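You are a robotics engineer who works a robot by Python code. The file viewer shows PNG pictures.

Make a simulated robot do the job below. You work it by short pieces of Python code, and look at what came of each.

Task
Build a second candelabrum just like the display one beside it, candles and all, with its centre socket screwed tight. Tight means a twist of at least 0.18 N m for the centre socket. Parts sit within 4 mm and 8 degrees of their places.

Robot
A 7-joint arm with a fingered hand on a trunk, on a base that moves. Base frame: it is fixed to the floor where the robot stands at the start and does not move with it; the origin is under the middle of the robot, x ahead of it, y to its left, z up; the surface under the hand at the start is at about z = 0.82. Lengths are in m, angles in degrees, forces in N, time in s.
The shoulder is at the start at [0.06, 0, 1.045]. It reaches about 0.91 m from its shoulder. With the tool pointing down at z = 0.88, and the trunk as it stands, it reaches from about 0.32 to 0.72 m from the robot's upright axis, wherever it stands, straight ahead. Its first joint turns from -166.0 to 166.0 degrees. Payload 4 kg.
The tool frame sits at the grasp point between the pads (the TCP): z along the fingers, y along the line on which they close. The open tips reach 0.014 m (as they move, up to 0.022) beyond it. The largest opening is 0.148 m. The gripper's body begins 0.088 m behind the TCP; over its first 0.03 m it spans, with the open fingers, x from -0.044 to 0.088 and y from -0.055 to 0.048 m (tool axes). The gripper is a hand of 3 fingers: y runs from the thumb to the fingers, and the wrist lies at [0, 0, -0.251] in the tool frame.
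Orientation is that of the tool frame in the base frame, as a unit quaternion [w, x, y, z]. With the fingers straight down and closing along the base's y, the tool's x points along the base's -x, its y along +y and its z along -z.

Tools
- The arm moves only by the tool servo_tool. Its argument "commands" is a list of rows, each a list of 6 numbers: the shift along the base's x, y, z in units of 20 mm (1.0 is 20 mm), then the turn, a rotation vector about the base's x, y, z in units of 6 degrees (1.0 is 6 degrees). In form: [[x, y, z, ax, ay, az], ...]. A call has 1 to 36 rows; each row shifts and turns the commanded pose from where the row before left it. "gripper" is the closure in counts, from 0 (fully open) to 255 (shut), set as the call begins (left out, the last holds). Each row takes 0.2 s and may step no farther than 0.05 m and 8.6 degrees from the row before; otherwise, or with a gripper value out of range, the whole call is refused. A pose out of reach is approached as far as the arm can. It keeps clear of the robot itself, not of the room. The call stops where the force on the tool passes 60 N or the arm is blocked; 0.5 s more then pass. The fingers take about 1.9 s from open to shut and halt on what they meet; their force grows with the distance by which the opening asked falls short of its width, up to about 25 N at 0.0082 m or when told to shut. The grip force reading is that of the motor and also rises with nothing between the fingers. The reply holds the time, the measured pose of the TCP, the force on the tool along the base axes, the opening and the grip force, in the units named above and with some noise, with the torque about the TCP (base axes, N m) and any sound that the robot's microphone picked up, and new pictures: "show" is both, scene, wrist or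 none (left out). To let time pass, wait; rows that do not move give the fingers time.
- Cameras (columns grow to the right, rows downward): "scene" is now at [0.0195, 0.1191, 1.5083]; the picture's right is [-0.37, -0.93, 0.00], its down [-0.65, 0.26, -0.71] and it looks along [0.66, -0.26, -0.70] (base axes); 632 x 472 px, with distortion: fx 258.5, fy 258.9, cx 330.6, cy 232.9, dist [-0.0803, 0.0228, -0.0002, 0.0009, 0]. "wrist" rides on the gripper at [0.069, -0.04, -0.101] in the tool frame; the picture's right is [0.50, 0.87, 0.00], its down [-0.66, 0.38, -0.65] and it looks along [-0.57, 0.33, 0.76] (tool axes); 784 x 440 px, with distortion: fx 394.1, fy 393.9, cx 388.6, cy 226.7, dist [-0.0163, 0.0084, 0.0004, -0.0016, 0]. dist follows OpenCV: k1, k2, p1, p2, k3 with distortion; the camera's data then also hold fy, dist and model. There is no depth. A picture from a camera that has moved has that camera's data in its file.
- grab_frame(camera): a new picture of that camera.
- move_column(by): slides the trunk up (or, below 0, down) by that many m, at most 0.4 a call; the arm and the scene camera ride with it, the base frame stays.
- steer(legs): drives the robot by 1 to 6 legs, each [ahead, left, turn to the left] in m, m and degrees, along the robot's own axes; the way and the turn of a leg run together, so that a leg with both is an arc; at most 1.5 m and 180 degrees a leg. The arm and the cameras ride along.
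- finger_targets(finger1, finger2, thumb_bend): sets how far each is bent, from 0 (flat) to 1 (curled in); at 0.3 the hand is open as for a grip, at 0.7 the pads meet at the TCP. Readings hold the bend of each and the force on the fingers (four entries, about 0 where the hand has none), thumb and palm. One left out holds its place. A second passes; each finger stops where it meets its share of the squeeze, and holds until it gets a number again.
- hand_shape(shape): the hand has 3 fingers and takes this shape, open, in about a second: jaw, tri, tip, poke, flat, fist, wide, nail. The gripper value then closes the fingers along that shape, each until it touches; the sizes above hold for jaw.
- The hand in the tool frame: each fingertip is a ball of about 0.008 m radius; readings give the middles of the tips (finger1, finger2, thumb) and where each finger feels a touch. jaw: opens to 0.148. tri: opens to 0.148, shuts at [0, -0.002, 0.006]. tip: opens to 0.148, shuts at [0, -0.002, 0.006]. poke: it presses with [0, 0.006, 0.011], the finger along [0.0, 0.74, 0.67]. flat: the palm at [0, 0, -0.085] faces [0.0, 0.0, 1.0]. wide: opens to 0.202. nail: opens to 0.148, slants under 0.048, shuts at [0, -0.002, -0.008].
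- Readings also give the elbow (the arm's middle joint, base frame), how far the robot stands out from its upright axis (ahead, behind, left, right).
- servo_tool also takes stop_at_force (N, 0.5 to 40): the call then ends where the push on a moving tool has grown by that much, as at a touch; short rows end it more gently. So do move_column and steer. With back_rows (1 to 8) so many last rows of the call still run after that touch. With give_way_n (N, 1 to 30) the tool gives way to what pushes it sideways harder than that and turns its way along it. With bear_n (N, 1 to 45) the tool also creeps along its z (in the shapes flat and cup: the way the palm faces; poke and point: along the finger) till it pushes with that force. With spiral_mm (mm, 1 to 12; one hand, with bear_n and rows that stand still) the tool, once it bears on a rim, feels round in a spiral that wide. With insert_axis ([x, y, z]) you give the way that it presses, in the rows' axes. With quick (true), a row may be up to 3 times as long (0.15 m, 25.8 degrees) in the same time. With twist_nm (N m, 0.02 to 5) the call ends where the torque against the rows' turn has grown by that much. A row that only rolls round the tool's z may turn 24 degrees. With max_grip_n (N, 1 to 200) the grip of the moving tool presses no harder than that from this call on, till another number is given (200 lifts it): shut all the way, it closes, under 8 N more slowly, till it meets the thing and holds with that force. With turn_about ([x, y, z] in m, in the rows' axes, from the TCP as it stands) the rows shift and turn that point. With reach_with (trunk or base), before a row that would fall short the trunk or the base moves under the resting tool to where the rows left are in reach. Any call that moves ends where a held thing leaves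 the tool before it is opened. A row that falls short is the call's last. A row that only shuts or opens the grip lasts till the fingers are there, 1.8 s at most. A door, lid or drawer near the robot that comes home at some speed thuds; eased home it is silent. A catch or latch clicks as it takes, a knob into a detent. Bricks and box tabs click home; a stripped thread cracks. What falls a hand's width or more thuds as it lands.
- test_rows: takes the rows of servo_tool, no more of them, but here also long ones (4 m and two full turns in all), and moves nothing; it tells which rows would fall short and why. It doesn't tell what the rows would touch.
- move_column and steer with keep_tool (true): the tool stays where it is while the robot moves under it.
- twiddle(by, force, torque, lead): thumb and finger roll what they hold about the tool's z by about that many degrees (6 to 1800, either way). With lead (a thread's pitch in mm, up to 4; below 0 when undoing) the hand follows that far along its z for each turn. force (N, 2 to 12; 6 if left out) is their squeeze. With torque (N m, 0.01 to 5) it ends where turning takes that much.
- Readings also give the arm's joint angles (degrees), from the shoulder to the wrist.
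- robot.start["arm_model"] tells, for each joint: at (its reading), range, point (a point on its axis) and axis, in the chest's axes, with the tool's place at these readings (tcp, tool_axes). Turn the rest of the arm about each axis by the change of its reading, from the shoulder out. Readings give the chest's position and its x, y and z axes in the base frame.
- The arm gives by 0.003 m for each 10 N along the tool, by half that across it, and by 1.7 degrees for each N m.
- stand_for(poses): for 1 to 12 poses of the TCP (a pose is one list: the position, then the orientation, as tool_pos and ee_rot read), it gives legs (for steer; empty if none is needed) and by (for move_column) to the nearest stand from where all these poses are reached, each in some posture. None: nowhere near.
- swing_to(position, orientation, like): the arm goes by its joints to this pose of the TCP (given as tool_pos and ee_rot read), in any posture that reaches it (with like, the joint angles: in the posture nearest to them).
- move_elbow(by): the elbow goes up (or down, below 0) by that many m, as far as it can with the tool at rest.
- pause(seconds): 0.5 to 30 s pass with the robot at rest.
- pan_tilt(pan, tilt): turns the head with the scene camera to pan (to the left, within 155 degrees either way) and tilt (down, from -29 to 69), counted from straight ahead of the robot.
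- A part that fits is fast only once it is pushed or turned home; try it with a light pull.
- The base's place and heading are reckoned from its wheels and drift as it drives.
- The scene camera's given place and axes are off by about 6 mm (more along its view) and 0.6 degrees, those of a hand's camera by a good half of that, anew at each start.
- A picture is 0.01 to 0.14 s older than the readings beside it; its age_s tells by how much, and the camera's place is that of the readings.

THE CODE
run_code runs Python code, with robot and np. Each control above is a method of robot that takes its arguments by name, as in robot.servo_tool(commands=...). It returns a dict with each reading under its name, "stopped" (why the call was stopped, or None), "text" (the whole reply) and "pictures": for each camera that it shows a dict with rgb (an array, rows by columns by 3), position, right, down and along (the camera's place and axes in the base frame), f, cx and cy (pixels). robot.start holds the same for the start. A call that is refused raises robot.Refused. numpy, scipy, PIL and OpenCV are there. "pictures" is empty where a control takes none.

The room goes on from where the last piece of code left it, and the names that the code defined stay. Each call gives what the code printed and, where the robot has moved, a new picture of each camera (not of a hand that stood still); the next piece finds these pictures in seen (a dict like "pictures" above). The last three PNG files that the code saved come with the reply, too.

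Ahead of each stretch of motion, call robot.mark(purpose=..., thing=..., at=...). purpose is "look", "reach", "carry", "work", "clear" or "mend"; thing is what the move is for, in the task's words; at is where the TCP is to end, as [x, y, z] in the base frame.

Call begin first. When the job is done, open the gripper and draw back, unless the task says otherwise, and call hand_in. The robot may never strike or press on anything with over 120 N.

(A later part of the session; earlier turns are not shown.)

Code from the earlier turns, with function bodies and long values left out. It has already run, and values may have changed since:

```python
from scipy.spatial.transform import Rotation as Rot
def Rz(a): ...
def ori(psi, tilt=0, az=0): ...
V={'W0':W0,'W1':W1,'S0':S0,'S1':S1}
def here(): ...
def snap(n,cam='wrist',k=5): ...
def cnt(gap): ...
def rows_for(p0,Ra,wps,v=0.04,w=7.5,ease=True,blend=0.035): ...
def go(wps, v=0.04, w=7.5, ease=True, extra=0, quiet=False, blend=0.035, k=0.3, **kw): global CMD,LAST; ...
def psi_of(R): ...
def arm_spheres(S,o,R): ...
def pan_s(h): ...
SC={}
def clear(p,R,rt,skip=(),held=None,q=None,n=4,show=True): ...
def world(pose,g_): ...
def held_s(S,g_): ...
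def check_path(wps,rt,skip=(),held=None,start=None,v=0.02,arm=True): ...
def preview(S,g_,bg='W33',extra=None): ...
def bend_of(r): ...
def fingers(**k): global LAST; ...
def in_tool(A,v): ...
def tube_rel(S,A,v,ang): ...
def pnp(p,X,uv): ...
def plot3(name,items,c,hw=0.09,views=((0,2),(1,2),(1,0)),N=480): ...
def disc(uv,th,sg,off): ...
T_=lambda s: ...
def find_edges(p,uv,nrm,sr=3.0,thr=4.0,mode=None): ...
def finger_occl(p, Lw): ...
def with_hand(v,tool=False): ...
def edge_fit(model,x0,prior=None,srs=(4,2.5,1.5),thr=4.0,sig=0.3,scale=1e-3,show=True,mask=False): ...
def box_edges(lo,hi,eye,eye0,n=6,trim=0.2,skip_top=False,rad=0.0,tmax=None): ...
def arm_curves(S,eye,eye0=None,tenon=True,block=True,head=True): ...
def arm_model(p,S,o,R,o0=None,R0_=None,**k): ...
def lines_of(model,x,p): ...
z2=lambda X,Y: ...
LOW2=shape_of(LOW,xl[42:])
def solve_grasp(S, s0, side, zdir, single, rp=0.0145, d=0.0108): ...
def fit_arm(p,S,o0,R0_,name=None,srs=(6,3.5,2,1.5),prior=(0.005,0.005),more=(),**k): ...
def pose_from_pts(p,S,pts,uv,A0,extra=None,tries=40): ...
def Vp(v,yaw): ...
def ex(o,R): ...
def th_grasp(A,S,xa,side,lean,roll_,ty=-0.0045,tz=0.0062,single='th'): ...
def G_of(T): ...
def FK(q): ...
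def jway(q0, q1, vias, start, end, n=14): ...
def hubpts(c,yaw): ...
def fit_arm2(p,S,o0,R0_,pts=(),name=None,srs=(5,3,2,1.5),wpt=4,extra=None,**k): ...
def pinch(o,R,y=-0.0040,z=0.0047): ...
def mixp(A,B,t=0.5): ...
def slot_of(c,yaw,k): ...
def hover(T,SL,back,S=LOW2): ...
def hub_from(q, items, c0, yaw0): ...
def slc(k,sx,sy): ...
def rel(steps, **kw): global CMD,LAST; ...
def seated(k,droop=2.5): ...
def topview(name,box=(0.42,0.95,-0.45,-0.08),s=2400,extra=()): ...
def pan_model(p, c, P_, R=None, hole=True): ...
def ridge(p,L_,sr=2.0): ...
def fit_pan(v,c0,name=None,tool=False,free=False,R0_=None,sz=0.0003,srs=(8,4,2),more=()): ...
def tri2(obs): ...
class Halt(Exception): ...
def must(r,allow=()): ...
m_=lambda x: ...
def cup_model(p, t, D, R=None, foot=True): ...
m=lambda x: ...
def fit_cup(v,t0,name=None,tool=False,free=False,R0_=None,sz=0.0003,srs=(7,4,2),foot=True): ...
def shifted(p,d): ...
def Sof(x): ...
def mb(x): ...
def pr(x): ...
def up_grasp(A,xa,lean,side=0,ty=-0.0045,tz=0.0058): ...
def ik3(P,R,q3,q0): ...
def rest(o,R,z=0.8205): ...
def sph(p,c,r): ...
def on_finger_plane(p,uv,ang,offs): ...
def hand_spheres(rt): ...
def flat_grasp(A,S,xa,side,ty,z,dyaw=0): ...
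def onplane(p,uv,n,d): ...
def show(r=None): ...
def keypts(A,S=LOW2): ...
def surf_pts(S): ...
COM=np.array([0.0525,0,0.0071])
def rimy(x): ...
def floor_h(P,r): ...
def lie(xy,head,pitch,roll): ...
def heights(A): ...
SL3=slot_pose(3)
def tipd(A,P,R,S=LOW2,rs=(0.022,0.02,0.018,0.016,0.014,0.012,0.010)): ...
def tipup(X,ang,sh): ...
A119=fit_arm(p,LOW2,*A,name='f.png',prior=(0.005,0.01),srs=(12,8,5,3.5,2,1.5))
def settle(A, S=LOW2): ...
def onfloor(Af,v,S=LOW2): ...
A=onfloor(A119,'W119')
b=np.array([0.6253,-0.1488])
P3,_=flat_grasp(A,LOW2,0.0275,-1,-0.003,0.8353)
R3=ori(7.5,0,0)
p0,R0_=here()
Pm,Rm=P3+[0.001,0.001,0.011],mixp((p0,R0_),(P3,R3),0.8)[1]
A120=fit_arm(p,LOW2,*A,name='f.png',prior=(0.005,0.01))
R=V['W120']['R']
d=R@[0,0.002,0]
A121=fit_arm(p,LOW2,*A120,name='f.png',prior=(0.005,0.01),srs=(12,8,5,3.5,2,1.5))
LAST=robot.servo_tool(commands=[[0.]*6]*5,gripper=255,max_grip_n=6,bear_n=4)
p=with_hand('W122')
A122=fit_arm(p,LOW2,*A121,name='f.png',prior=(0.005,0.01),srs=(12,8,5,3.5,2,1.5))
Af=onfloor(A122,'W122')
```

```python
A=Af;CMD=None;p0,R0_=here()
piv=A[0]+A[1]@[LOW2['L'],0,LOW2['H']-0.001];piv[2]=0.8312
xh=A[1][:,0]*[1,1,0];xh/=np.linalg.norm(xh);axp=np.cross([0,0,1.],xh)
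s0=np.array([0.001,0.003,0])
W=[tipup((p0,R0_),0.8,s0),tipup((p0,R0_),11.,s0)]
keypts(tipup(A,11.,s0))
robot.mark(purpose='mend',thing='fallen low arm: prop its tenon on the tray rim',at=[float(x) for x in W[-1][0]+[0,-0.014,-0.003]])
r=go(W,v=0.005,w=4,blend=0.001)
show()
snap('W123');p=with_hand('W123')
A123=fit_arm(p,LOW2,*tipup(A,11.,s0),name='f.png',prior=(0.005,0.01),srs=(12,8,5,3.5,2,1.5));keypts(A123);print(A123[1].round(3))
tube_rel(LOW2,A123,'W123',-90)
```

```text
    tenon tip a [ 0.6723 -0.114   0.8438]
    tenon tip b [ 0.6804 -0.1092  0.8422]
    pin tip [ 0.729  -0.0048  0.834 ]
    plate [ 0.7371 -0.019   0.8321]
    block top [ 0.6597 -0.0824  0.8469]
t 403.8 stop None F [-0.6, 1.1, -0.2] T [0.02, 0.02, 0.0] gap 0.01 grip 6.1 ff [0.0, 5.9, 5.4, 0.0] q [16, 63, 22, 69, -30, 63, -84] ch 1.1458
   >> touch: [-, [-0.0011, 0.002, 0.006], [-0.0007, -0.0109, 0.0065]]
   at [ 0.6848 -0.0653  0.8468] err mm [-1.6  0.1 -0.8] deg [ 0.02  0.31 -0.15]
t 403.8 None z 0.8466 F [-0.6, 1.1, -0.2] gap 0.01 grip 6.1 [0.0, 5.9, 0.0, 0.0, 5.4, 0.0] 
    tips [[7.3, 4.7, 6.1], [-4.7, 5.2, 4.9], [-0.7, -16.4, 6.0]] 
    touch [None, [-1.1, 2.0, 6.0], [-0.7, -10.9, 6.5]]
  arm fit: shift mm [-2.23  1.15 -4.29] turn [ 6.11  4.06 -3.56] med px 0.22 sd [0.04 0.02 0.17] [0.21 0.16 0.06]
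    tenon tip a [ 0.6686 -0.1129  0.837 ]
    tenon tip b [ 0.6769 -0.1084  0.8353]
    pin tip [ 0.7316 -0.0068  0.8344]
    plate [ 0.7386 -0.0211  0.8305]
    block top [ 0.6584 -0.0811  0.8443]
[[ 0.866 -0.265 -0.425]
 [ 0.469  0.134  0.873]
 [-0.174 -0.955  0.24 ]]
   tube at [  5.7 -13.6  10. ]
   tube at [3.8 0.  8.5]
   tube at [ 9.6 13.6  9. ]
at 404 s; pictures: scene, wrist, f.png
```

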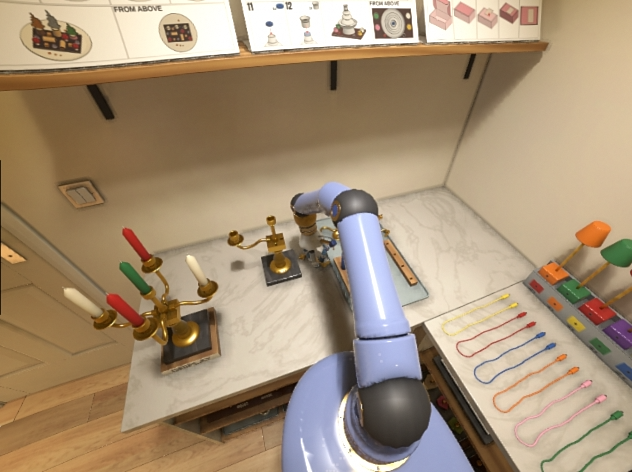

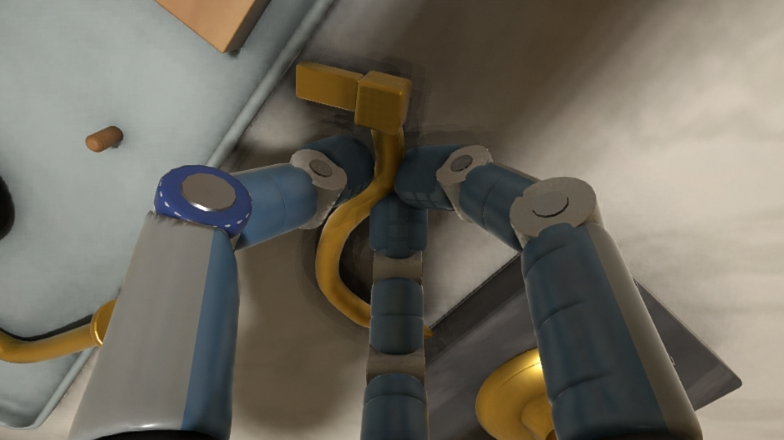

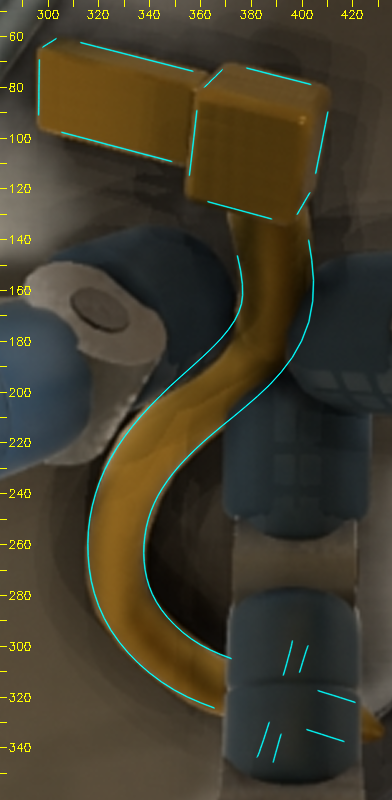

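```python
p0,R0_=CMD
W=[(p0+[0,-0.001,0.0055],R0_),(p0+[0.001,-0.0152,0.0055],R0_),(p0+[0.001,-0.0155,0.0012],R0_)]
r=go(W,v=0.006,w=4,blend=0.002)
show()
snap('W124');p=with_hand('W124')
A124=fit_arm(p,LOW2,A123[0]+[0.001,-0.0155,0.001],A123[1],name='f.png',prior=(0.005,0.01),srs=(12,8,5,3.5,2,1.5));keypts(A124);print(A124[1].round(3),heights(A124),rimy(0.675))
tube_rel(LOW2,A124,'W124',-90)
```

```text
t 404.8 stop stopped in row 3: the held thing left the tool; the commanded pose is now the measured one F [-0.8, 0.3, -0.1] T [0.01, 0.0, 0.02] gap 0.0 grip 0.0 ff [0.1, 0.0, 0.0, 0.0] q [16, 63, 22, 68, -29, 63, -84] ch 1.1458
   >> stopped in row 3: the held thing left the tool; the commanded pose is now the measured one
   at [ 0.6867 -0.0667  0.8506] err mm [-0.3 14.2  1.9] deg [-0.01  0.26 -0.07]
t 404.8 stopped in row 3: the held thing left the tool; the commanded pose is now the measured one z 0.8504 F [-0.8, 0.3, -0.1] gap 0.0 grip 0.0 [0.1, 0.0, 0.0, 0.1, 0.0, 0.0] 
    tips [[6.5, 3.2, 6.7], [-5.9, 3.4, 6.8], [-0.1, -11.1, 5.9]] 
    touch []
  arm fit: shift mm [  0.68  11.87 -23.18] turn [-15.19 -38.61   4.83] med px 0.31 sd [0.1  0.04 0.61] [0.79 0.49 0.09]
    tenon tip a [ 0.6716 -0.1159  0.824 ]
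    tenon tip b [ 0.6792 -0.1106  0.8265]
    pin tip [ 0.7233 -0.004   0.8316]
    plate [ 0.731  -0.0175  0.8367]
    block top [ 0.6594 -0.0854  0.8147]
[[ 0.788  0.393 -0.474]
 [ 0.555 -0.119  0.823]
 [ 0.267 -0.912 -0.312]] [4.0, 8.6, 12.9, 16.7, 20.5] -0.11890999999999999
   tube at [  3.6 -13.6  19.8]
   tube at [ 2.2 -0.  28.6]
   tube at [ 2.5  1.9 29.8]
at 405 s; pictures: scene, wrist, f.png
```

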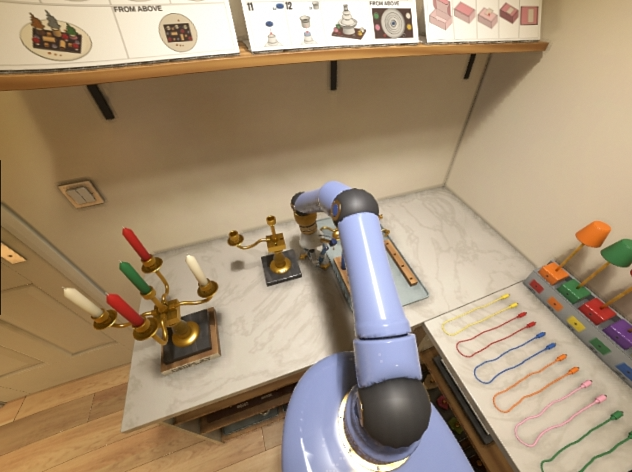

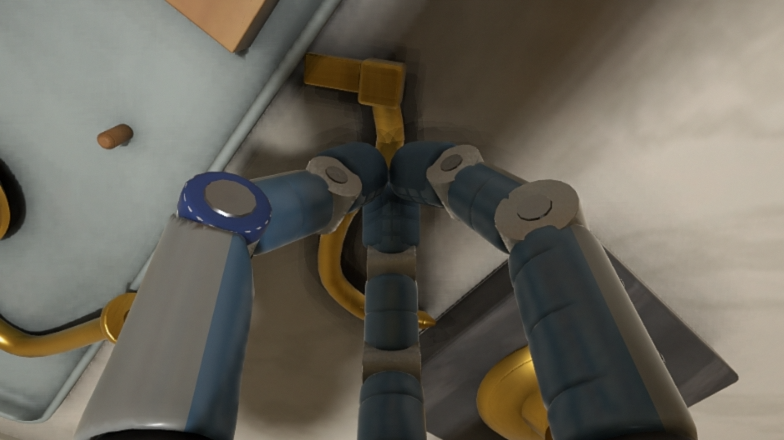

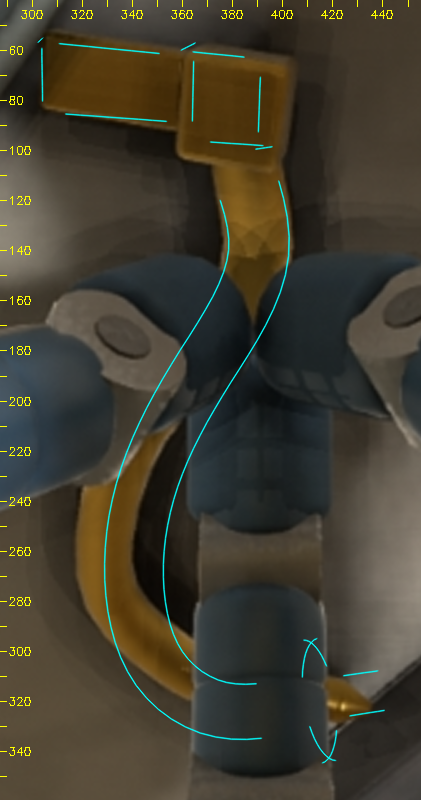

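```python
snap('W125');p=with_hand('W125')
A125=fit_arm(p,LOW2,*A119,name='f.png',prior=(0.005,0.004),srs=(10,6,3.5,2,1.5));print(A125[1].round(3))
A=onfloor(A125,'W125');keypts(A);print(heights(A));SC['low2']=arm_spheres(LOW2,*A)
SHAPE='nail'
for xa in (0.046,0.048,0.05):
    P,R=flat_grasp(A,LOW2,xa,-1,-0.0055,0.8205);print(xa,P,psi_of(R),'com in tool',(R.T@(A[0]+A[1]@COM-P)*1e3).round(1))
    for r_ in (0.02,0.014):
        res=clear(P,R,r_,show=False);print('    ',r_,[(a,b,round(float(d)*1e3,1)) for d,a,b in res if b!='floor'][:7])
```

```text
arm fit: shift mm [-3.22  0.81 -1.07] turn [-1.69 -1.79 -2.64] med px 0.23 sd [0.04 0.03 0.25] [0.44 0.36 0.06]
[[ 0.872 -0.03  -0.489]
 [ 0.49   0.102  0.866]
 [ 0.024 -0.994  0.103]]
   lifted [-1.2 -0.7  3.1]
    tenon tip a [ 0.6696 -0.1164  0.824 ]
    tenon tip b [ 0.6779 -0.1117  0.8242]
    pin tip [ 0.729  -0.0086  0.8332]
    plate [ 0.737  -0.0228  0.8315]
    block top [ 0.6572 -0.0847  0.8276]
[7.4, 7.0, 6.7, 6.6, 6.8]
0.046 [ 0.7032 -0.0674  0.8205] 0.5 com in tool [-2.8  2.9 -7.7]
     0.02 [('f2', 'low2', -3.4), ('th', 'rim', -1.1), ('f2tip', 'low2', -0.9), ('thtip', 'low2', 1.4), ('f1tip', 'low2', 1.7), ('f1', 'low2', 5.4), ('cam', 'blue2', 6.1)]
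     0.014 [('thtip', 'low2', -4.5), ('f2tip', 'low2', -2.0), ('f1tip', 'low2', -1.4), ('f2', 'low2', -0.5), ('th', 'low2', 2.0), ('f1', 'low2', 2.0), ('th', 'rim', 3.9)]
0.048 [ 0.7055 -0.0674  0.8205] 2.1 com in tool [-0.7  2.8 -7.7]
     0.02 [('f2', 'low2', -4.3), ('f2tip', 'low2', -1.3), ('th', 'rim', -0.9), ('f1tip', 'low2', 1.2), ('thtip', 'low2', 1.4), ('f1', 'low2', 4.5), ('cam', 'blue2', 4.7)]
     0.014 [('thtip', 'low2', -4.6), ('f2tip', 'low2', -2.2), ('f1tip', 'low2', -1.5), ('f2', 'low2', -1.4), ('f1', 'low2', 1.4), ('th', 'low2', 1.9), ('th', 'rim', 4.1)]
0.05 [ 0.7077 -0.0673  0.8205] 3.9 com in tool [ 1.4  2.8 -7.7]
     0.02 [('f2', 'low2', -5.0), ('f2tip', 'low2', -1.7), ('th', 'rim', -0.6), ('f1tip', 'low2', 0.7), ('thtip', 'low2', 1.3), ('cam', 'blue2', 3.5), ('f1', 'low2', 3.8)]
     0.014 [('thtip', 'low2', -4.6), ('f2tip', 'low2', -2.3), ('f2', 'low2', -2.3), ('f1tip', 'low2', -1.8), ('f1', 'low2', 1.1), ('th', 'low2', 1.9), ('cam', 'blue2', 3.5)]
at 405 s; pictures: f.png
```

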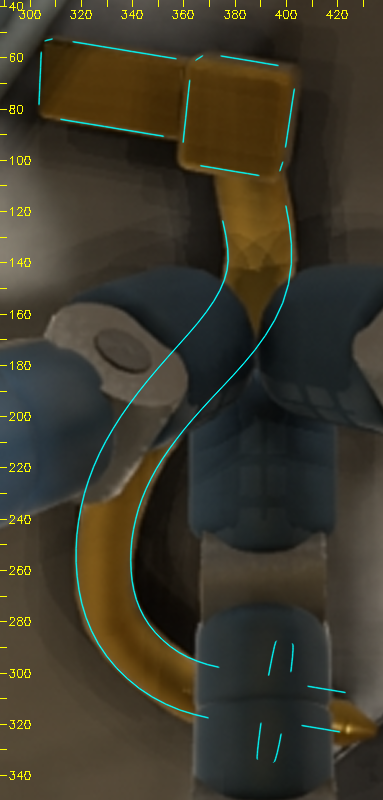

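```python
P,R=flat_grasp(A,LOW2,0.046,-1,-0.0062,0.8205);R=ori(2,0,0)
robot.mark(purpose='mend',thing='fallen low arm: nail grip at its middle',at=[float(x) for x in P])
CMD=None
Po=np.array([P[0],P[1],0.867]);SHAPE='tip';clear(Po,R,0.082,n=5);SHAPE='nail'
must(go([(Po,R)],v=0.012,w=4,gripper=cnt(0.03),max_grip_n=12))
LAST=robot.hand_shape(shape='nail');print(LAST['stopped'],LAST['finger_gap'])
must(go([(P+[0,0,0.040],R)],v=0.001,w=1,ease=False,gripper=cnt(0.022)))
must(go([(P+[0,0,0.014],R)],v=0.007,w=3,ease=True))
snap('W126');p=with_hand('W126')
A126=fit_arm(p,LOW2,*A,name='f.png',prior=(0.005,0.004));show()
A=onfloor(A126,'W126');print(A[1].round(3));keypts(A);print(heights(A));tube_rel(LOW2,A,'W126',-90)
```

```text
reach 0.560  cam/blue2 20.6 f2tip/base 21.3 f2/base 24.4 thtip/block 26.1 f2tip/low2 26.6
t 406.2 stop None F [-0.2, 0.0, -0.5] T [0.0, 0.05, -0.01] gap 0.029 grip 0.0 ff [0.0, 0.1, 0.0, 0.0] q [21, 57, 24, 77, -27, 50, -82] ch 1.1458
   at [ 0.7027 -0.0667  0.8676] err mm [-0.5  0.1  0.6] deg [-0.    0.09  0.01]
None 0.1386
t 409.0 stop None F [-0.6, -0.2, 0.1] T [0.01, 0.02, -0.03] gap 0.0485 grip 0.1 ff [0.0, 0.1, 0.0, 0.0] q [21, 58, 24, 77, -27, 50, -81] ch 1.1458
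   at [ 0.7034 -0.0668  0.8603] err mm [ 0.2 -0.1 -0.2] deg [-0.07  0.19  0.08]
t 410.5 stop None F [-0.4, 0.4, 0.4] T [0.0, 0.01, 0.04] gap 0.021 grip 0.1 ff [0.0, 0.1, 0.0, 0.1] q [21, 61, 23, 76, -28, 48, -81] ch 1.1458
   at [ 0.7045 -0.0677  0.8344] err mm [ 1.2 -0.9 -0.1] deg [-0.03  0.18  0.02]
  arm fit: shift mm [ 1.7   0.23 -1.04] turn [2.8  2.39 0.01] med px 0.20 sd [0.03 0.02 0.13] [0.12 0.15 0.02]
t 410.5 None z 0.8342 F [-0.4, 0.4, 0.4] gap 0.021 grip 0.1 [0.0, 0.1, 0.1, 0.0, 0.0, 0.1] 
    tips [[16.0, 9.2, -8.2], [-16.6, 10.0, -8.4], [-0.3, -18.7, -6.9]] 
    touch []
   lifted [-0.7 -0.5  1.4]
[[ 0.872 -0.071 -0.484]
 [ 0.489  0.15   0.859]
 [ 0.012 -0.986  0.166]]
    tenon tip a [ 0.6704 -0.1165  0.8231]
    tenon tip b [ 0.6788 -0.1118  0.8232]
    pin tip [ 0.7303 -0.0092  0.8351]
    plate [ 0.7382 -0.0233  0.8324]
    block top [ 0.6582 -0.0851  0.8288]
[8.0, 7.1, 6.3, 5.8, 5.8]
   tube at [  4.9 -13.3   7.9]
   tube at [ 5.8 -0.2  7.2]
   tube at [ 4.8 13.3  6.2]
at 410 s; pictures: scene, wrist, f.png
```

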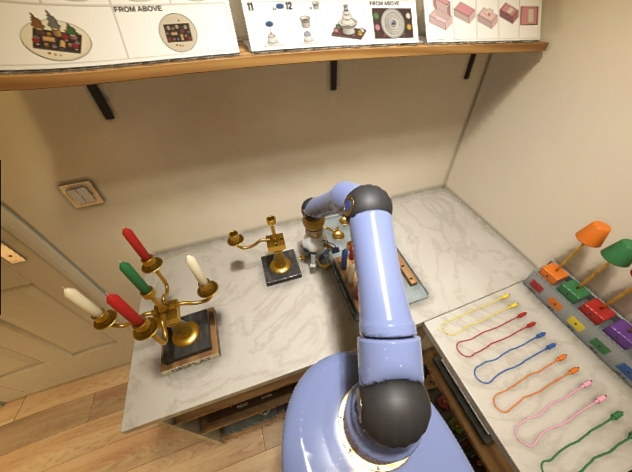

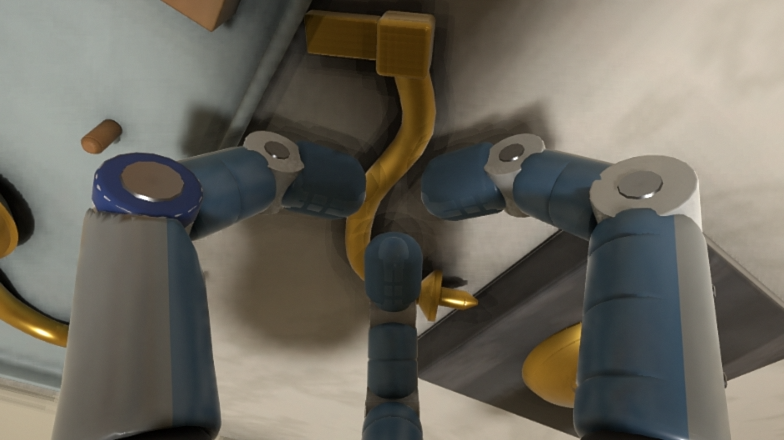

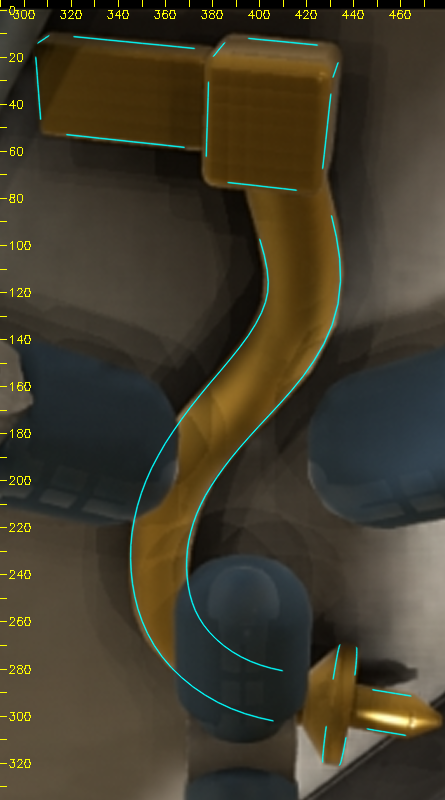

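```python
P,_=flat_grasp(A,LOW2,0.0465,-1,-0.0062,0.8195);print(P,CMD[0])
r=go([(P,R)],v=0.004,w=2,ease=False,stop_at_force=3)
d=R@[0,0.002,0]
LAST=robot.servo_tool(commands=[[0.]*6]*3+[[float(x) for x in np.r_[d/0.02,0,0,0]]]+[[0.]*6],bear_n=3);show();must(LAST)
CMD=None
snap('W127');p=with_hand('W127')
A127=fit_arm(p,LOW2,*A,name='f.png',prior=(0.005,0.004));print(V['W127']['tcp'])
A=onfloor(A127,'W127');keypts(A);tube_rel(LOW2,A,'W127',-90)
```

```text
[ 0.7048 -0.067   0.8195] [ 0.7036 -0.067   0.8345]
t 411.7 stop None F [-0.8, -1.2, 0.0] T [0.01, -0.05, 0.04] gap 0.021 grip 0.0 ff [0.1, 0.8, 0.1, 0.1] q [20, 63, 23, 75, -28, 47, -81] ch 1.1458
   >> touch: [-, [-0.0404, 0.0182, -0.009], -]
   at [ 0.704  -0.0667  0.8203] err mm [-0.8  0.3  0.8] deg [-0.04  0.12  0.15]
t 413.2 None z 0.8199 F [-0.3, -0.7, 2.4] gap 0.0229 grip 0.1 [0.3, 1.5, 0.1, 0.0, 1.2, 0.1] 
    tips [[16.5, 8.8, -7.9], [-17.2, 8.9, -8.2], [-0.3, -18.7, -6.9]] 
    touch [[16.7, 8.8, -0.1], [-14.4, 8.7, -0.2], [0.7, -18.5, 0.2]]
  arm fit: shift mm [ 2.84  2.57 -1.05] turn [ 0.08  0.2  -2.15] med px 0.26 sd [0.03 0.02 0.1 ] [0.11 0.12 0.02]
[ 0.7045 -0.0658  0.8193]
   lifted [-0.7 -0.4  1.1]
    tenon tip a [ 0.6718 -0.1145  0.8231]
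    tenon tip b [ 0.6803 -0.1102  0.8232]
    pin tip [ 0.7357 -0.0096  0.8351]
    plate [ 0.7431 -0.0239  0.8323]
    block top [ 0.6608 -0.0827  0.8289]
   tube at [  7.  -13.5  -7.2]
   tube at [ 6.8  0.2 -8.1]
   tube at [ 5.4 13.7 -9.2]
at 413 s; pictures: scene, wrist, f.png
```

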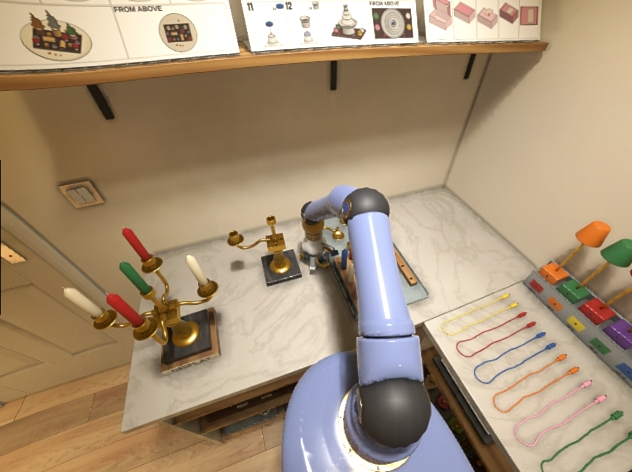

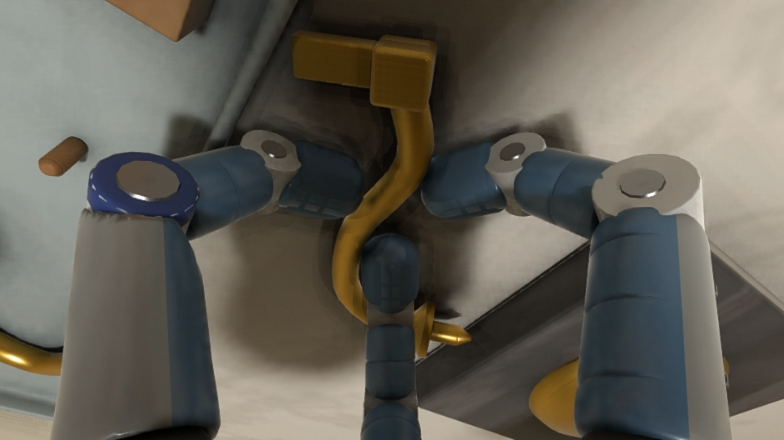

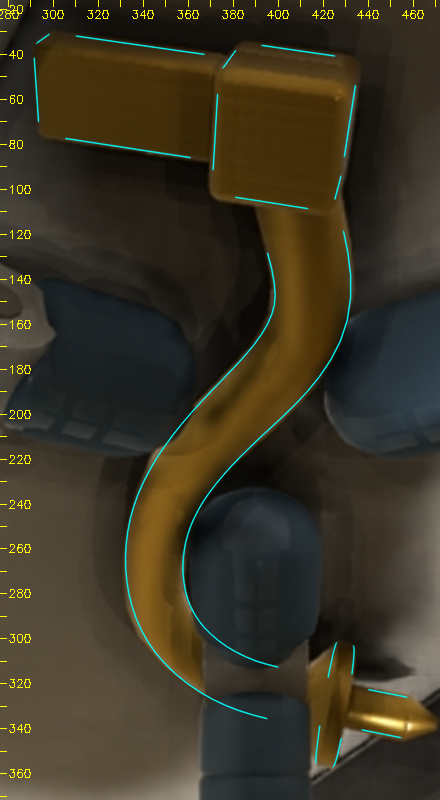

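```python
d=R@[0,-0.001,0]
LAST=robot.servo_tool(commands=[[float(x) for x in np.r_[d/0.02,0,0,0]]]+[[0.]*6]*4,gripper=255,max_grip_n=6,bear_n=3);show();must(LAST)
LAST=robot.servo_tool(commands=[[0.]*6]*4,gripper=255,max_grip_n=14,bear_n=3);show()
CMD=None
snap('W128');p=with_hand('W128')
A128=fit_arm(p,LOW2,*A,name='f.png',prior=(0.005,0.004));print(V['W128']['tcp'],heights(A128),A128[1].round(3))
A=onfloor(A128,'W128');keypts(A);tube_rel(LOW2,A,'W128',-90);print('com',(V['W128']['R'].T@(A[0]+A[1]@COM-V['W128']['tcp'])*1e3).round(1))
```

```text
t 414.6 None z 0.82 F [-0.5, 0.8, 2.1] gap 0.0136 grip 5.8 [2.8, 2.7, 0.0, 0.1, 7.3, 0.1] 
    tips [[10.9, 7.4, -8.7], [-9.6, 7.2, -9.4], [-0.1, -15.1, -9.0]] 
    touch [[9.8, 0.6, -8.9], [-10.3, 0.4, -7.2], [-0.2, -9.4, -7.1]]
t 415.8 None z 0.8199 F [-1.6, -0.3, 4.1] gap 0.012 grip 13.9 [8.6, 8.2, 0.1, 0.0, 16.4, 0.0] 
    tips [[6.9, 6.2, -11.1], [-8.2, 5.8, -11.7], [0.1, -14.0, -9.0]] 
    touch [[7.6, 1.3, -10.0], [-6.4, -0.3, -7.8], [-0.1, -10.0, -9.1]]
  arm fit: shift mm [0.71 2.73 0.37] turn [ 0.07  0.25 -0.02] med px 0.27 sd [0.03 0.02 0.11] [0.11 0.12 0.03]
[ 0.7044 -0.0649  0.8199] [8.3, 7.3, 6.4, 5.9, 5.8] [[ 0.89  -0.073 -0.45 ]
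 [ 0.456  0.155  0.877]
 [ 0.006 -0.985  0.171]]
   lifted [ 0.2  0.1 -0.3]
    tenon tip a [ 0.6727 -0.1117  0.8232]
    tenon tip b [ 0.6812 -0.1073  0.8232]
    pin tip [ 0.7366 -0.0067  0.8349]
    plate [ 0.744  -0.0211  0.8321]
    block top [ 0.6617 -0.0799  0.829 ]
   tube at [  5.2 -13.5  -6.5]
   tube at [ 4.9 -0.1 -7.5]
   tube at [ 3.4 13.3 -8.6]
com [-7.   3.2 -8.3]
at 416 s; pictures: scene, wrist, f.png
```

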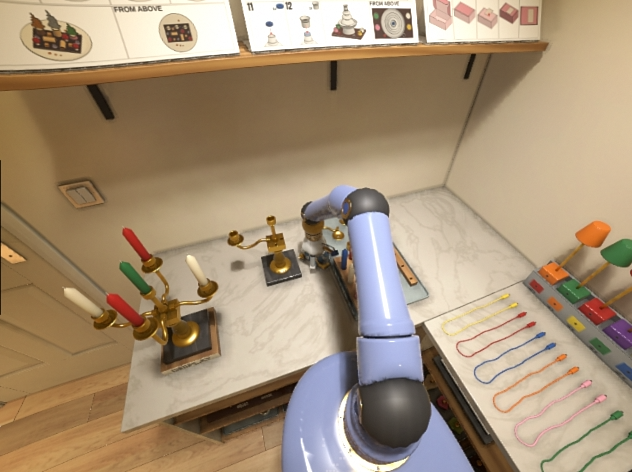

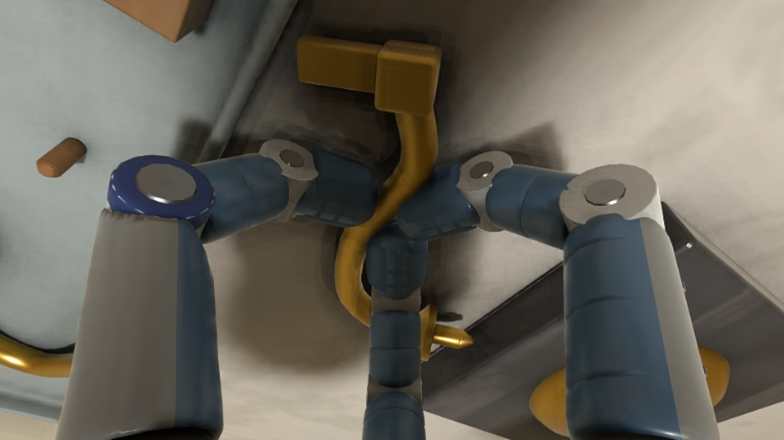

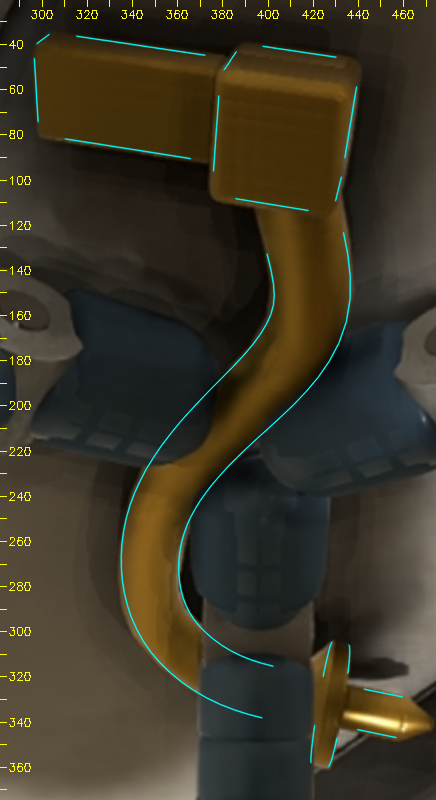

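```python
CMD=None;p0,R0_=here()
piv=A[0]+A[1]@[LOW2['L'],0,LOW2['H']-0.001];piv[2]=0.8312
xh=A[1][:,0]*[1,1,0];xh/=np.linalg.norm(xh);axp=np.cross([0,0,1.],xh)
s1=np.array([0,-0.001,0.0035]);s2=np.array([0.0,-0.017,0.0035])
W=[tipup((p0,R0_),10.,s1),tipup((p0,R0_),10.5,s2)]
keypts(tipup(A,10.,s1));keypts(tipup(A,10.5,s2));check_path(W,0.013,skip=('low2',),arm=False)
robot.mark(purpose='mend',thing='fallen low arm: prop its tenon on the tray rim',at=[float(x) for x in W[-1][0]])
r=go(W,v=0.009,w=6,blend=0.002,ease=False)
show()
snap('W129');p=with_hand('W129')
A129=fit_arm(p,LOW2,*tipup(A,10.5,s2-[0,0,0.002]),name='f.png',prior=(0.005,0.01),srs=(12,8,5,3.5,2,1.5));keypts(A129);print(A129[1].round(3),heights(A129))
tube_rel(LOW2,A129,'W129',-90)
```

```text
tenon tip a [ 0.6728 -0.1126  0.845 ]
    tenon tip b [ 0.6813 -0.1083  0.8434]
    pin tip [ 0.7372 -0.0074  0.8384]
    plate [ 0.7442 -0.022   0.8356]
    block top [ 0.6627 -0.0803  0.8499]
    tenon tip a [ 0.6729 -0.1286  0.8459]
    tenon tip b [ 0.6813 -0.1243  0.8442]
    pin tip [ 0.7372 -0.0234  0.8384]
    plate [ 0.7442 -0.038   0.8356]
    block top [ 0.6629 -0.0963  0.8507]
   path rows 4 max reach 0.604 f2tip/floor 0.9@0 thtip/floor 2.0@0 f1tip/floor 2.1@0 f2/floor 3.5@0 th/floor 5.2@0 f1/floor 5.3@0 
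t 417.1 stop None F [-0.4, -0.5, -0.4] T [0.0, 0.05, 0.0] gap 0.0109 grip 13.9 ff [8.7, 9.6, 17.0, 0.0] q [16, 67, 21, 61, -28, 64, -83] ch 1.1458
   >> touch: [[0.0079, -0.0005, -0.009], [-0.007, -0.0012, -0.0068], [-0.0001, -0.0101, -0.0086]]
   at [ 0.7033 -0.082   0.8324] err mm [-0.1  0.5 -1.3] deg [ 0.11 -0.12  0.03]
t 417.1 None z 0.8327 F [-0.4, -0.5, -0.4] gap 0.0109 grip 13.9 [8.7, 9.6, 0.1, 0.0, 17.0, 0.0] 
    tips [[8.2, 4.8, -9.8], [-7.7, 4.9, -9.7], [0.1, -14.0, -9.0]] 
    touch [[7.9, -0.5, -9.0], [-7.0, -1.2, -6.8], [-0.1, -10.1, -8.6]]
  arm fit: shift mm [-0.35  0.45  0.64] turn [-0.7  -0.64 -0.62] med px 0.24 sd [0.02 0.02 0.11] [0.11 0.12 0.03]
    tenon tip a [ 0.6724 -0.1282  0.8448]
    tenon tip b [ 0.6809 -0.124   0.8432]
    pin tip [ 0.7379 -0.0239  0.8368]
    plate [ 0.7447 -0.0386  0.8342]
    block top [ 0.6626 -0.0957  0.8492]
[[ 0.883 -0.221 -0.414]
 [ 0.437  0.064  0.897]
 [-0.172 -0.973  0.153]] [22.5, 19.9, 17.3, 15.1, 12.7]
   tube at [  5.9 -13.5  -6.6]
   tube at [ 5.4 -0.1 -7.5]
   tube at [ 3.7 13.3 -8.5]
at 417 s; pictures: scene, wrist, f.png
```

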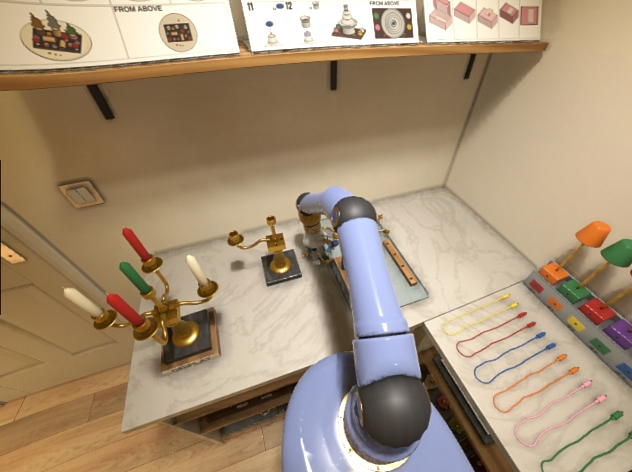

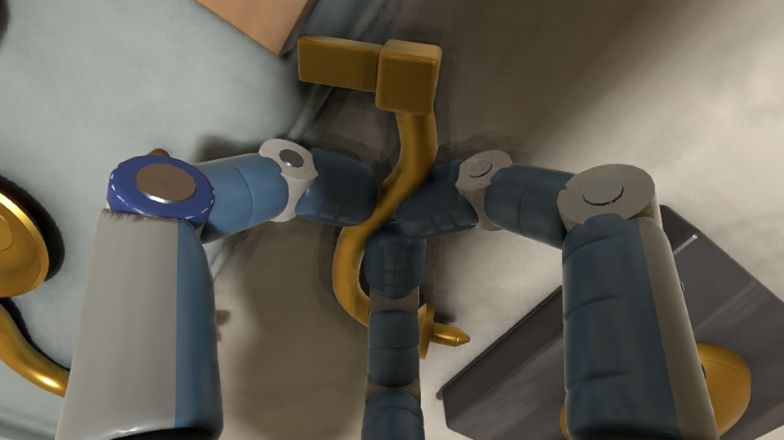

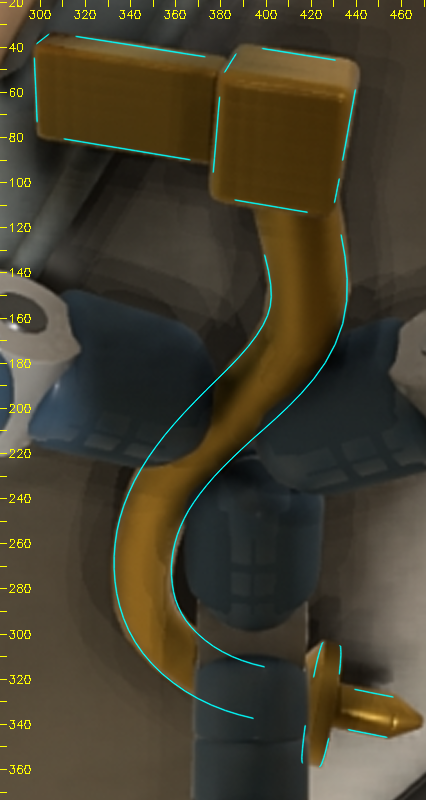

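```python
T129=in_tool(A129,'W129')
LAST=robot.pause(seconds=2);show()
snap('W130');p=with_hand('W130')
A130=fit_arm(p,LOW2,*A129,name='f.png',prior=(0.005,0.01));keypts(A130)
tube_rel(LOW2,A130,'W130',-90)
T=in_tool(A130,'W130');print('drift',((T[0]-T129[0])*1e3).round(2),np.degrees(Rot.from_matrix(T[1]@T129[1].T).as_rotvec()).round(2))
Ph,Rh,dh=hover(T,SL3,0.0);print(Ph,Rh.round(2),dh)
hs=held_s(LOW2,G_of(T));qn=np.array(LAST['joint angles'],float);p0,R0_=here()
P1=p0+[0,0.002,0.022];q0=ik3(P1,R0_,qn[2],qn);Pp=Ph+[-0.010,0,0.012];q1=ik3(Pp,Rh,15,np.array([6,41,15,132,-6,-65,27.]))
wps,cs=jway(q0,q1,[(0.35,np.array([0.685,-0.068,0.94])),(0.7,np.array([0.678,-0.03,1.012]))],(P1,R0_),(Pp,Rh))
check_path(wps,0.013,skip=('low2',),held=hs,start=(P1,R0_),arm=False)
for t in np.linspace(0,1,8): print(cs(t).round(0),FK(cs(t))[0].round(3))
Pe=SL3[0]-Rh@T[0];clear(Pe,Rh,0.013,skip=('low2',),q=ik3(Pe,Rh,15,q1),n=6)
```

```text
t 419.1 None z 0.8323 F [0.0, 0.2, -0.9] gap 0.0104 grip 13.8 [8.6, 9.0, 0.0, 0.0, 16.5, 0.1] 
    tips [[8.2, 4.8, -9.8], [-7.7, 4.9, -9.7], [-0.2, -14.4, -9.3]] 
    touch [[7.6, -0.8, -9.8], [-7.0, -1.0, -5.5], [-0.2, -9.6, -8.0]]
  arm fit: shift mm [ 0.17 -0.56 -0.05] turn [-0.93  0.75  0.41] med px 0.26 sd [0.02 0.02 0.11] [0.11 0.12 0.03]
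    tenon tip a [ 0.6727 -0.1288  0.8451]
    tenon tip b [ 0.6811 -0.1245  0.8432]
    pin tip [ 0.7373 -0.0241  0.8344]
    plate [ 0.7442 -0.0388  0.8321]
    block top [ 0.6627 -0.0963  0.849 ]
   tube at [  5.9 -13.4  -6. ]
   tube at [ 5.4 -0.  -7. ]
   tube at [ 3.9 13.4 -8.2]
drift [ 0.01 -0.29 -0.38] [ 0.95  0.76 -0.31]
[ 0.7236 -0.0009  1.0035] [[ 0.17  0.08  0.98]
 [ 0.9  -0.43 -0.12]
 [ 0.41  0.9  -0.15]] [ 0.8504 -0.4216 -0.3147]
   path rows 38 max reach 0.592 held/socket 10.2@37 held/hub 12.5@37 th/hub 13.2@37 th/blue2 23.7@11 f1/socket 24.8@37 cam/blue2 25.3@0 
[ 16.  65.  21.  63. -27.  66. -84.] [ 0.703 -0.08   0.854]
[ 20.  52.  20.  82. -22.  46. -70.] [ 0.704 -0.077  0.89 ]
[ 24.  40.  19. 100. -16.  26. -56.] [ 0.691 -0.072  0.925]
[ 24.  31.  18. 116. -11.   5. -42.] [ 0.678 -0.06   0.958]
[ 23.  25.  17. 128.  -5. -16. -28.] [ 0.672 -0.044  0.989]
[ 19.  25.  16. 135.  -0. -37. -14.] [ 0.68  -0.029  1.014]
[ 14.  32.  16. 135.   5. -57.  -1.] [ 0.7   -0.014  1.023]
[  9.  43.  15. 132.  11. -78.  13.] [ 0.714 -0.001  1.016]
   reach 0.354 q [  9  50  15 128   9 -80  13] th/hub 10.6 th/stem 21.0 thtip/hub 21.9 f1tip/hub 26.4 f1/hub 26.9 f1/socket 26.9
at 419 s; pictures: scene, wrist, f.png
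```

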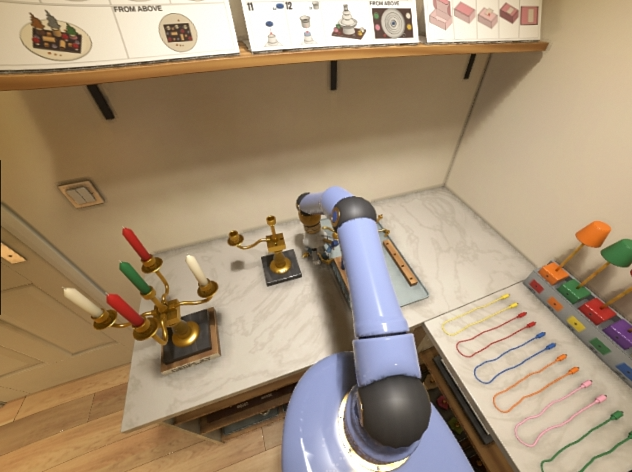

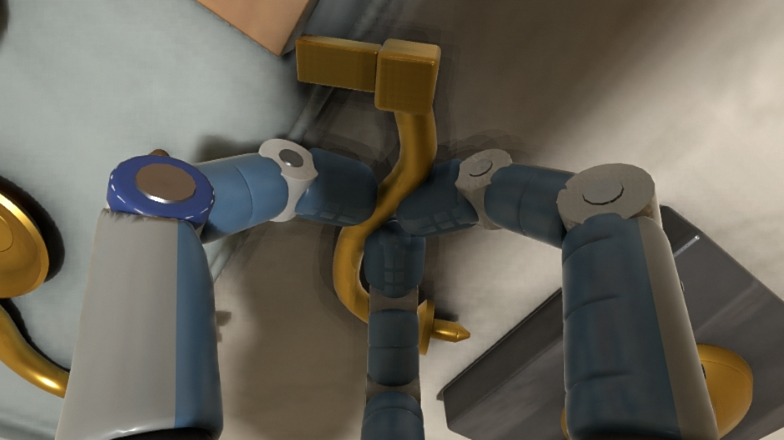

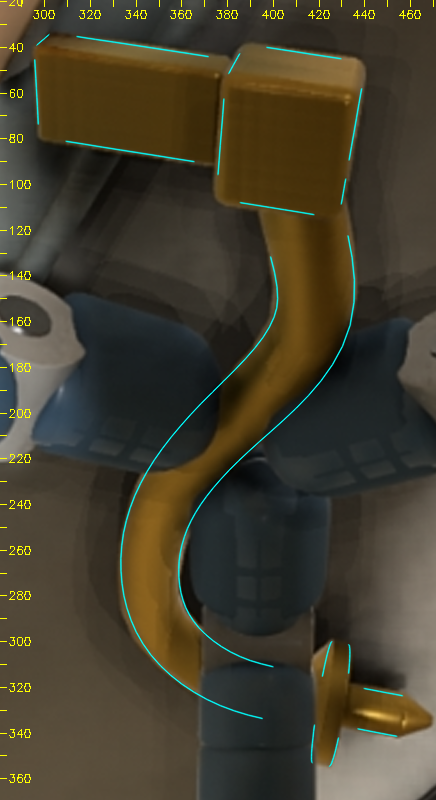

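```python
CMD=None
r=rel([([0,0,0.005],1)]);show()
def look(n,Tprev,S=LOW2,name='f.png',**k):
    snap(n);p=with_hand(n);Af=fit_arm(p,S,V[n]['tcp']+V[n]['R']@Tprev[0],V[n]['R']@Tprev[1],name=name,prior=(0.005,0.01),**k)
    Tn=in_tool(Af,n);tube_rel(S,Af,n,-90);print('   drift',((Tn[0]-Tprev[0])*1e3).round(2),np.degrees(Rot.from_matrix(Tn[1]@Tprev[1].T).as_rotvec()).round(2));return Af,Tn
LAST=robot.pause(seconds=3);show()
A131,T131=look('W131',T,srs=(12,8,5,3.5,2,1.5));keypts(A131)
```

```text
t 419.6 stop None F [-0.2, -0.1, -1.3] T [0.04, -0.03, -0.01] gap 0.0104 grip 13.9 ff [9.0, 9.2, 17.1, 0.0] q [16, 67, 21, 62, -28, 64, -83] ch 1.1458
   >> touch: [[0.0069, 0.0007, -0.0091], [-0.0067, -0.0008, -0.0055], [0.0002, -0.0105, -0.0084]]
   at [ 0.7036 -0.0839  0.8364] moved mm [ 0.1 -1.6  4.5] asked [0. 0. 5.]
t 419.6 None z 0.8366 F [-0.2, -0.1, -1.3] gap 0.0104 grip 13.9 [9.0, 9.2, 0.0, 0.0, 17.1, 0.0] 
    tips [[8.2, 4.8, -9.8], [-7.7, 4.9, -9.7], [0.0, -13.5, -8.6]] 
    touch [[6.9, 0.7, -9.1], [-6.7, -0.8, -5.5], [0.2, -10.5, -8.4]]
t 422.6 None z 0.8369 F [-0.5, 0.2, -1.1] gap 0.0104 grip 14.1 [9.0, 9.3, 0.0, 0.1, 17.1, 0.0] 
    tips [[8.2, 4.8, -9.8], [-7.7, 4.9, -9.7], [0.0, -13.5, -8.6]] 
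    touch [[6.4, 0.4, -9.4], [-6.9, -0.7, -5.4], [0.8, -9.9, -8.8]]
  arm fit: shift mm [0.04 0.1  0.12] turn [-0.33  0.    0.03] med px 0.28 sd [0.02 0.02 0.11] [0.12 0.12 0.03]
   tube at [  5.9 -13.4  -6. ]
   tube at [ 5.4 -0.  -7. ]
   tube at [ 3.8 13.4 -8.2]
   drift [-0.02  0.08 -0.14] [0.33 0.01 0.02]
    tenon tip a [ 0.673  -0.1302  0.85  ]
    tenon tip b [ 0.6814 -0.126   0.8482]
    pin tip [ 0.7377 -0.0257  0.8388]
    plate [ 0.7446 -0.0404  0.8366]
    block top [ 0.6631 -0.0978  0.8538]
at 423 s; pictures: scene, wrist, f.png
```

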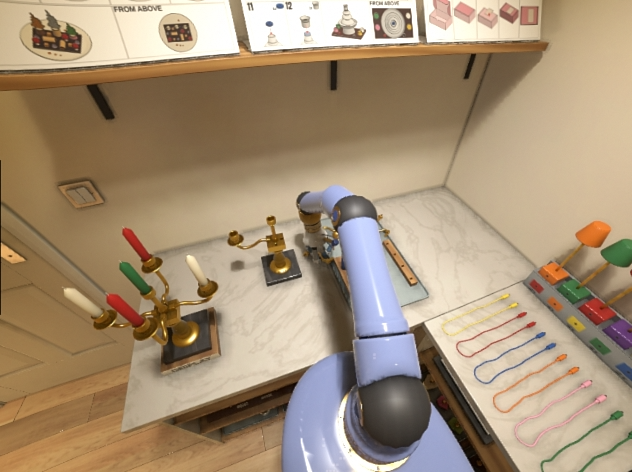

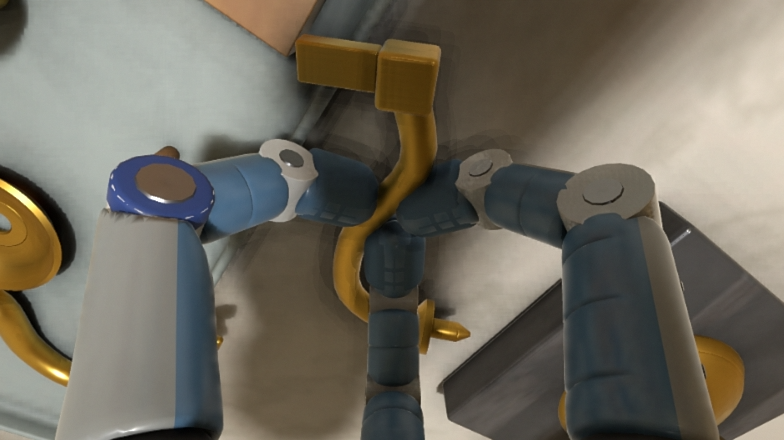

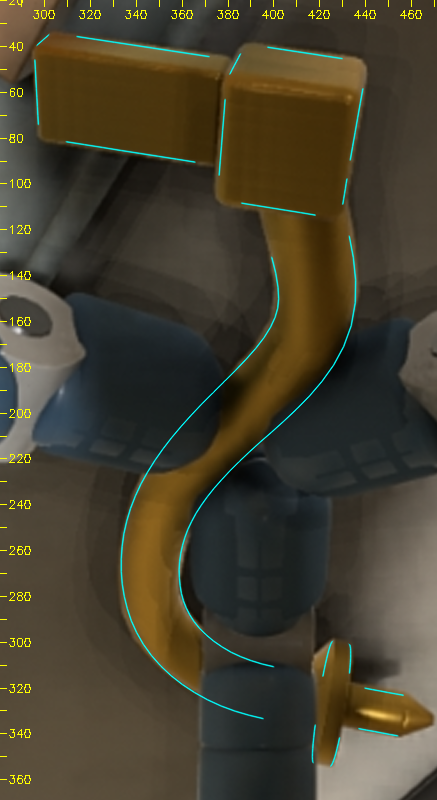

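```python
T=T131;Ph,Rh,dh=hover(T,SL3,0.0);hs=held_s(LOW2,G_of(T));qn=np.array(LAST['joint angles'],float);CMD=None;p0,R0_=here()
P1=p0+[0,0.002,0.018];q0=ik3(P1,R0_,qn[2],qn);Pp=Ph+[-0.004,0,0.009];q1=ik3(Pp,Rh,15,np.array([6,41,15,132,-6,-65,27.]))
wps,cs=jway(q0,q1,[(0.35,np.array([0.687,-0.068,0.942])),(0.7,np.array([0.682,-0.03,1.014]))],(P1,R0_),(Pp,Rh))
W=[(P1,R0_)]+wps
check_path(W,0.013,skip=('low2',),held=hs,arm=False)
rows=rows_for(p0,R0_,W,v=0.025,w=7,ease=True);print(len(rows));print(robot.test_rows(commands=rows)['text'][:300])
robot.mark(purpose='carry',thing='low arm to the right slot of the hub',at=[float(x) for x in SL3[0]-Rh@T[0]])
r=go(W,v=0.025,w=7,ease=True,extra=1);show()
A132,T132=look('W132',T,srs=(12,8,5,3.5,2,1.5))
```

```text
path rows 39 max reach 0.598 held/socket 7.4@38 held/hub 9.5@38 th/hub 9.5@38 f1/socket 21.6@38 cam/blue2 23.1@0 held/floor 24.7@0 
24
every row is in reach
fingertips at the last pose, as now bent (base frame): [[0.711, 0.006, 1.021], [0.709, -0.008, 1.015], [0.71, 0.007, 1.001]]
t 428.0 stop None F [-0.1, -0.7, -1.4] T [0.01, 0.01, 0.01] gap 0.0105 grip 14.1 ff [9.3, 9.4, 17.2, 0.0] q [24, 49, 32, 130, 7, -80, 0] ch 1.1458
   >> touch: [[0.0062, -0.0004, -0.0078], [-0.0071, -0.0007, -0.006], [0.0, -0.0091, -0.0082]]
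   at [ 0.7191 -0.0014  1.0114] err mm [-0.5 -0.6 -1.1] deg [ 0.28 -0.25 -0.25]
t 428.0 None z 1.0116 F [-0.1, -0.7, -1.4] gap 0.0105 grip 14.1 [9.3, 9.4, 0.1, 0.0, 17.2, 0.0] 
    tips [[8.2, 4.8, -9.8], [-7.9, 5.1, -9.4], [0.0, -13.5, -8.6]] 
    touch [[6.2, -0.4, -7.8], [-7.1, -0.7, -6.0], [0.0, -9.1, -8.2]]
  arm fit: shift mm [-1.27  0.73  0.62] turn [1.09 2.03 1.41] med px 0.31 sd [0.17 0.08 0.02] [0.03 0.15 0.1 ]
   tube at [  6.3 -13.7  -6.1]
   tube at [ 5.7  0.  -7.2]
   tube at [ 3.9 13.5 -8.4]
   drift [ 0.69  0.15 -1.43] [2.59 0.47 0.61]
at 428 s; pictures: scene, wrist, f.png
```

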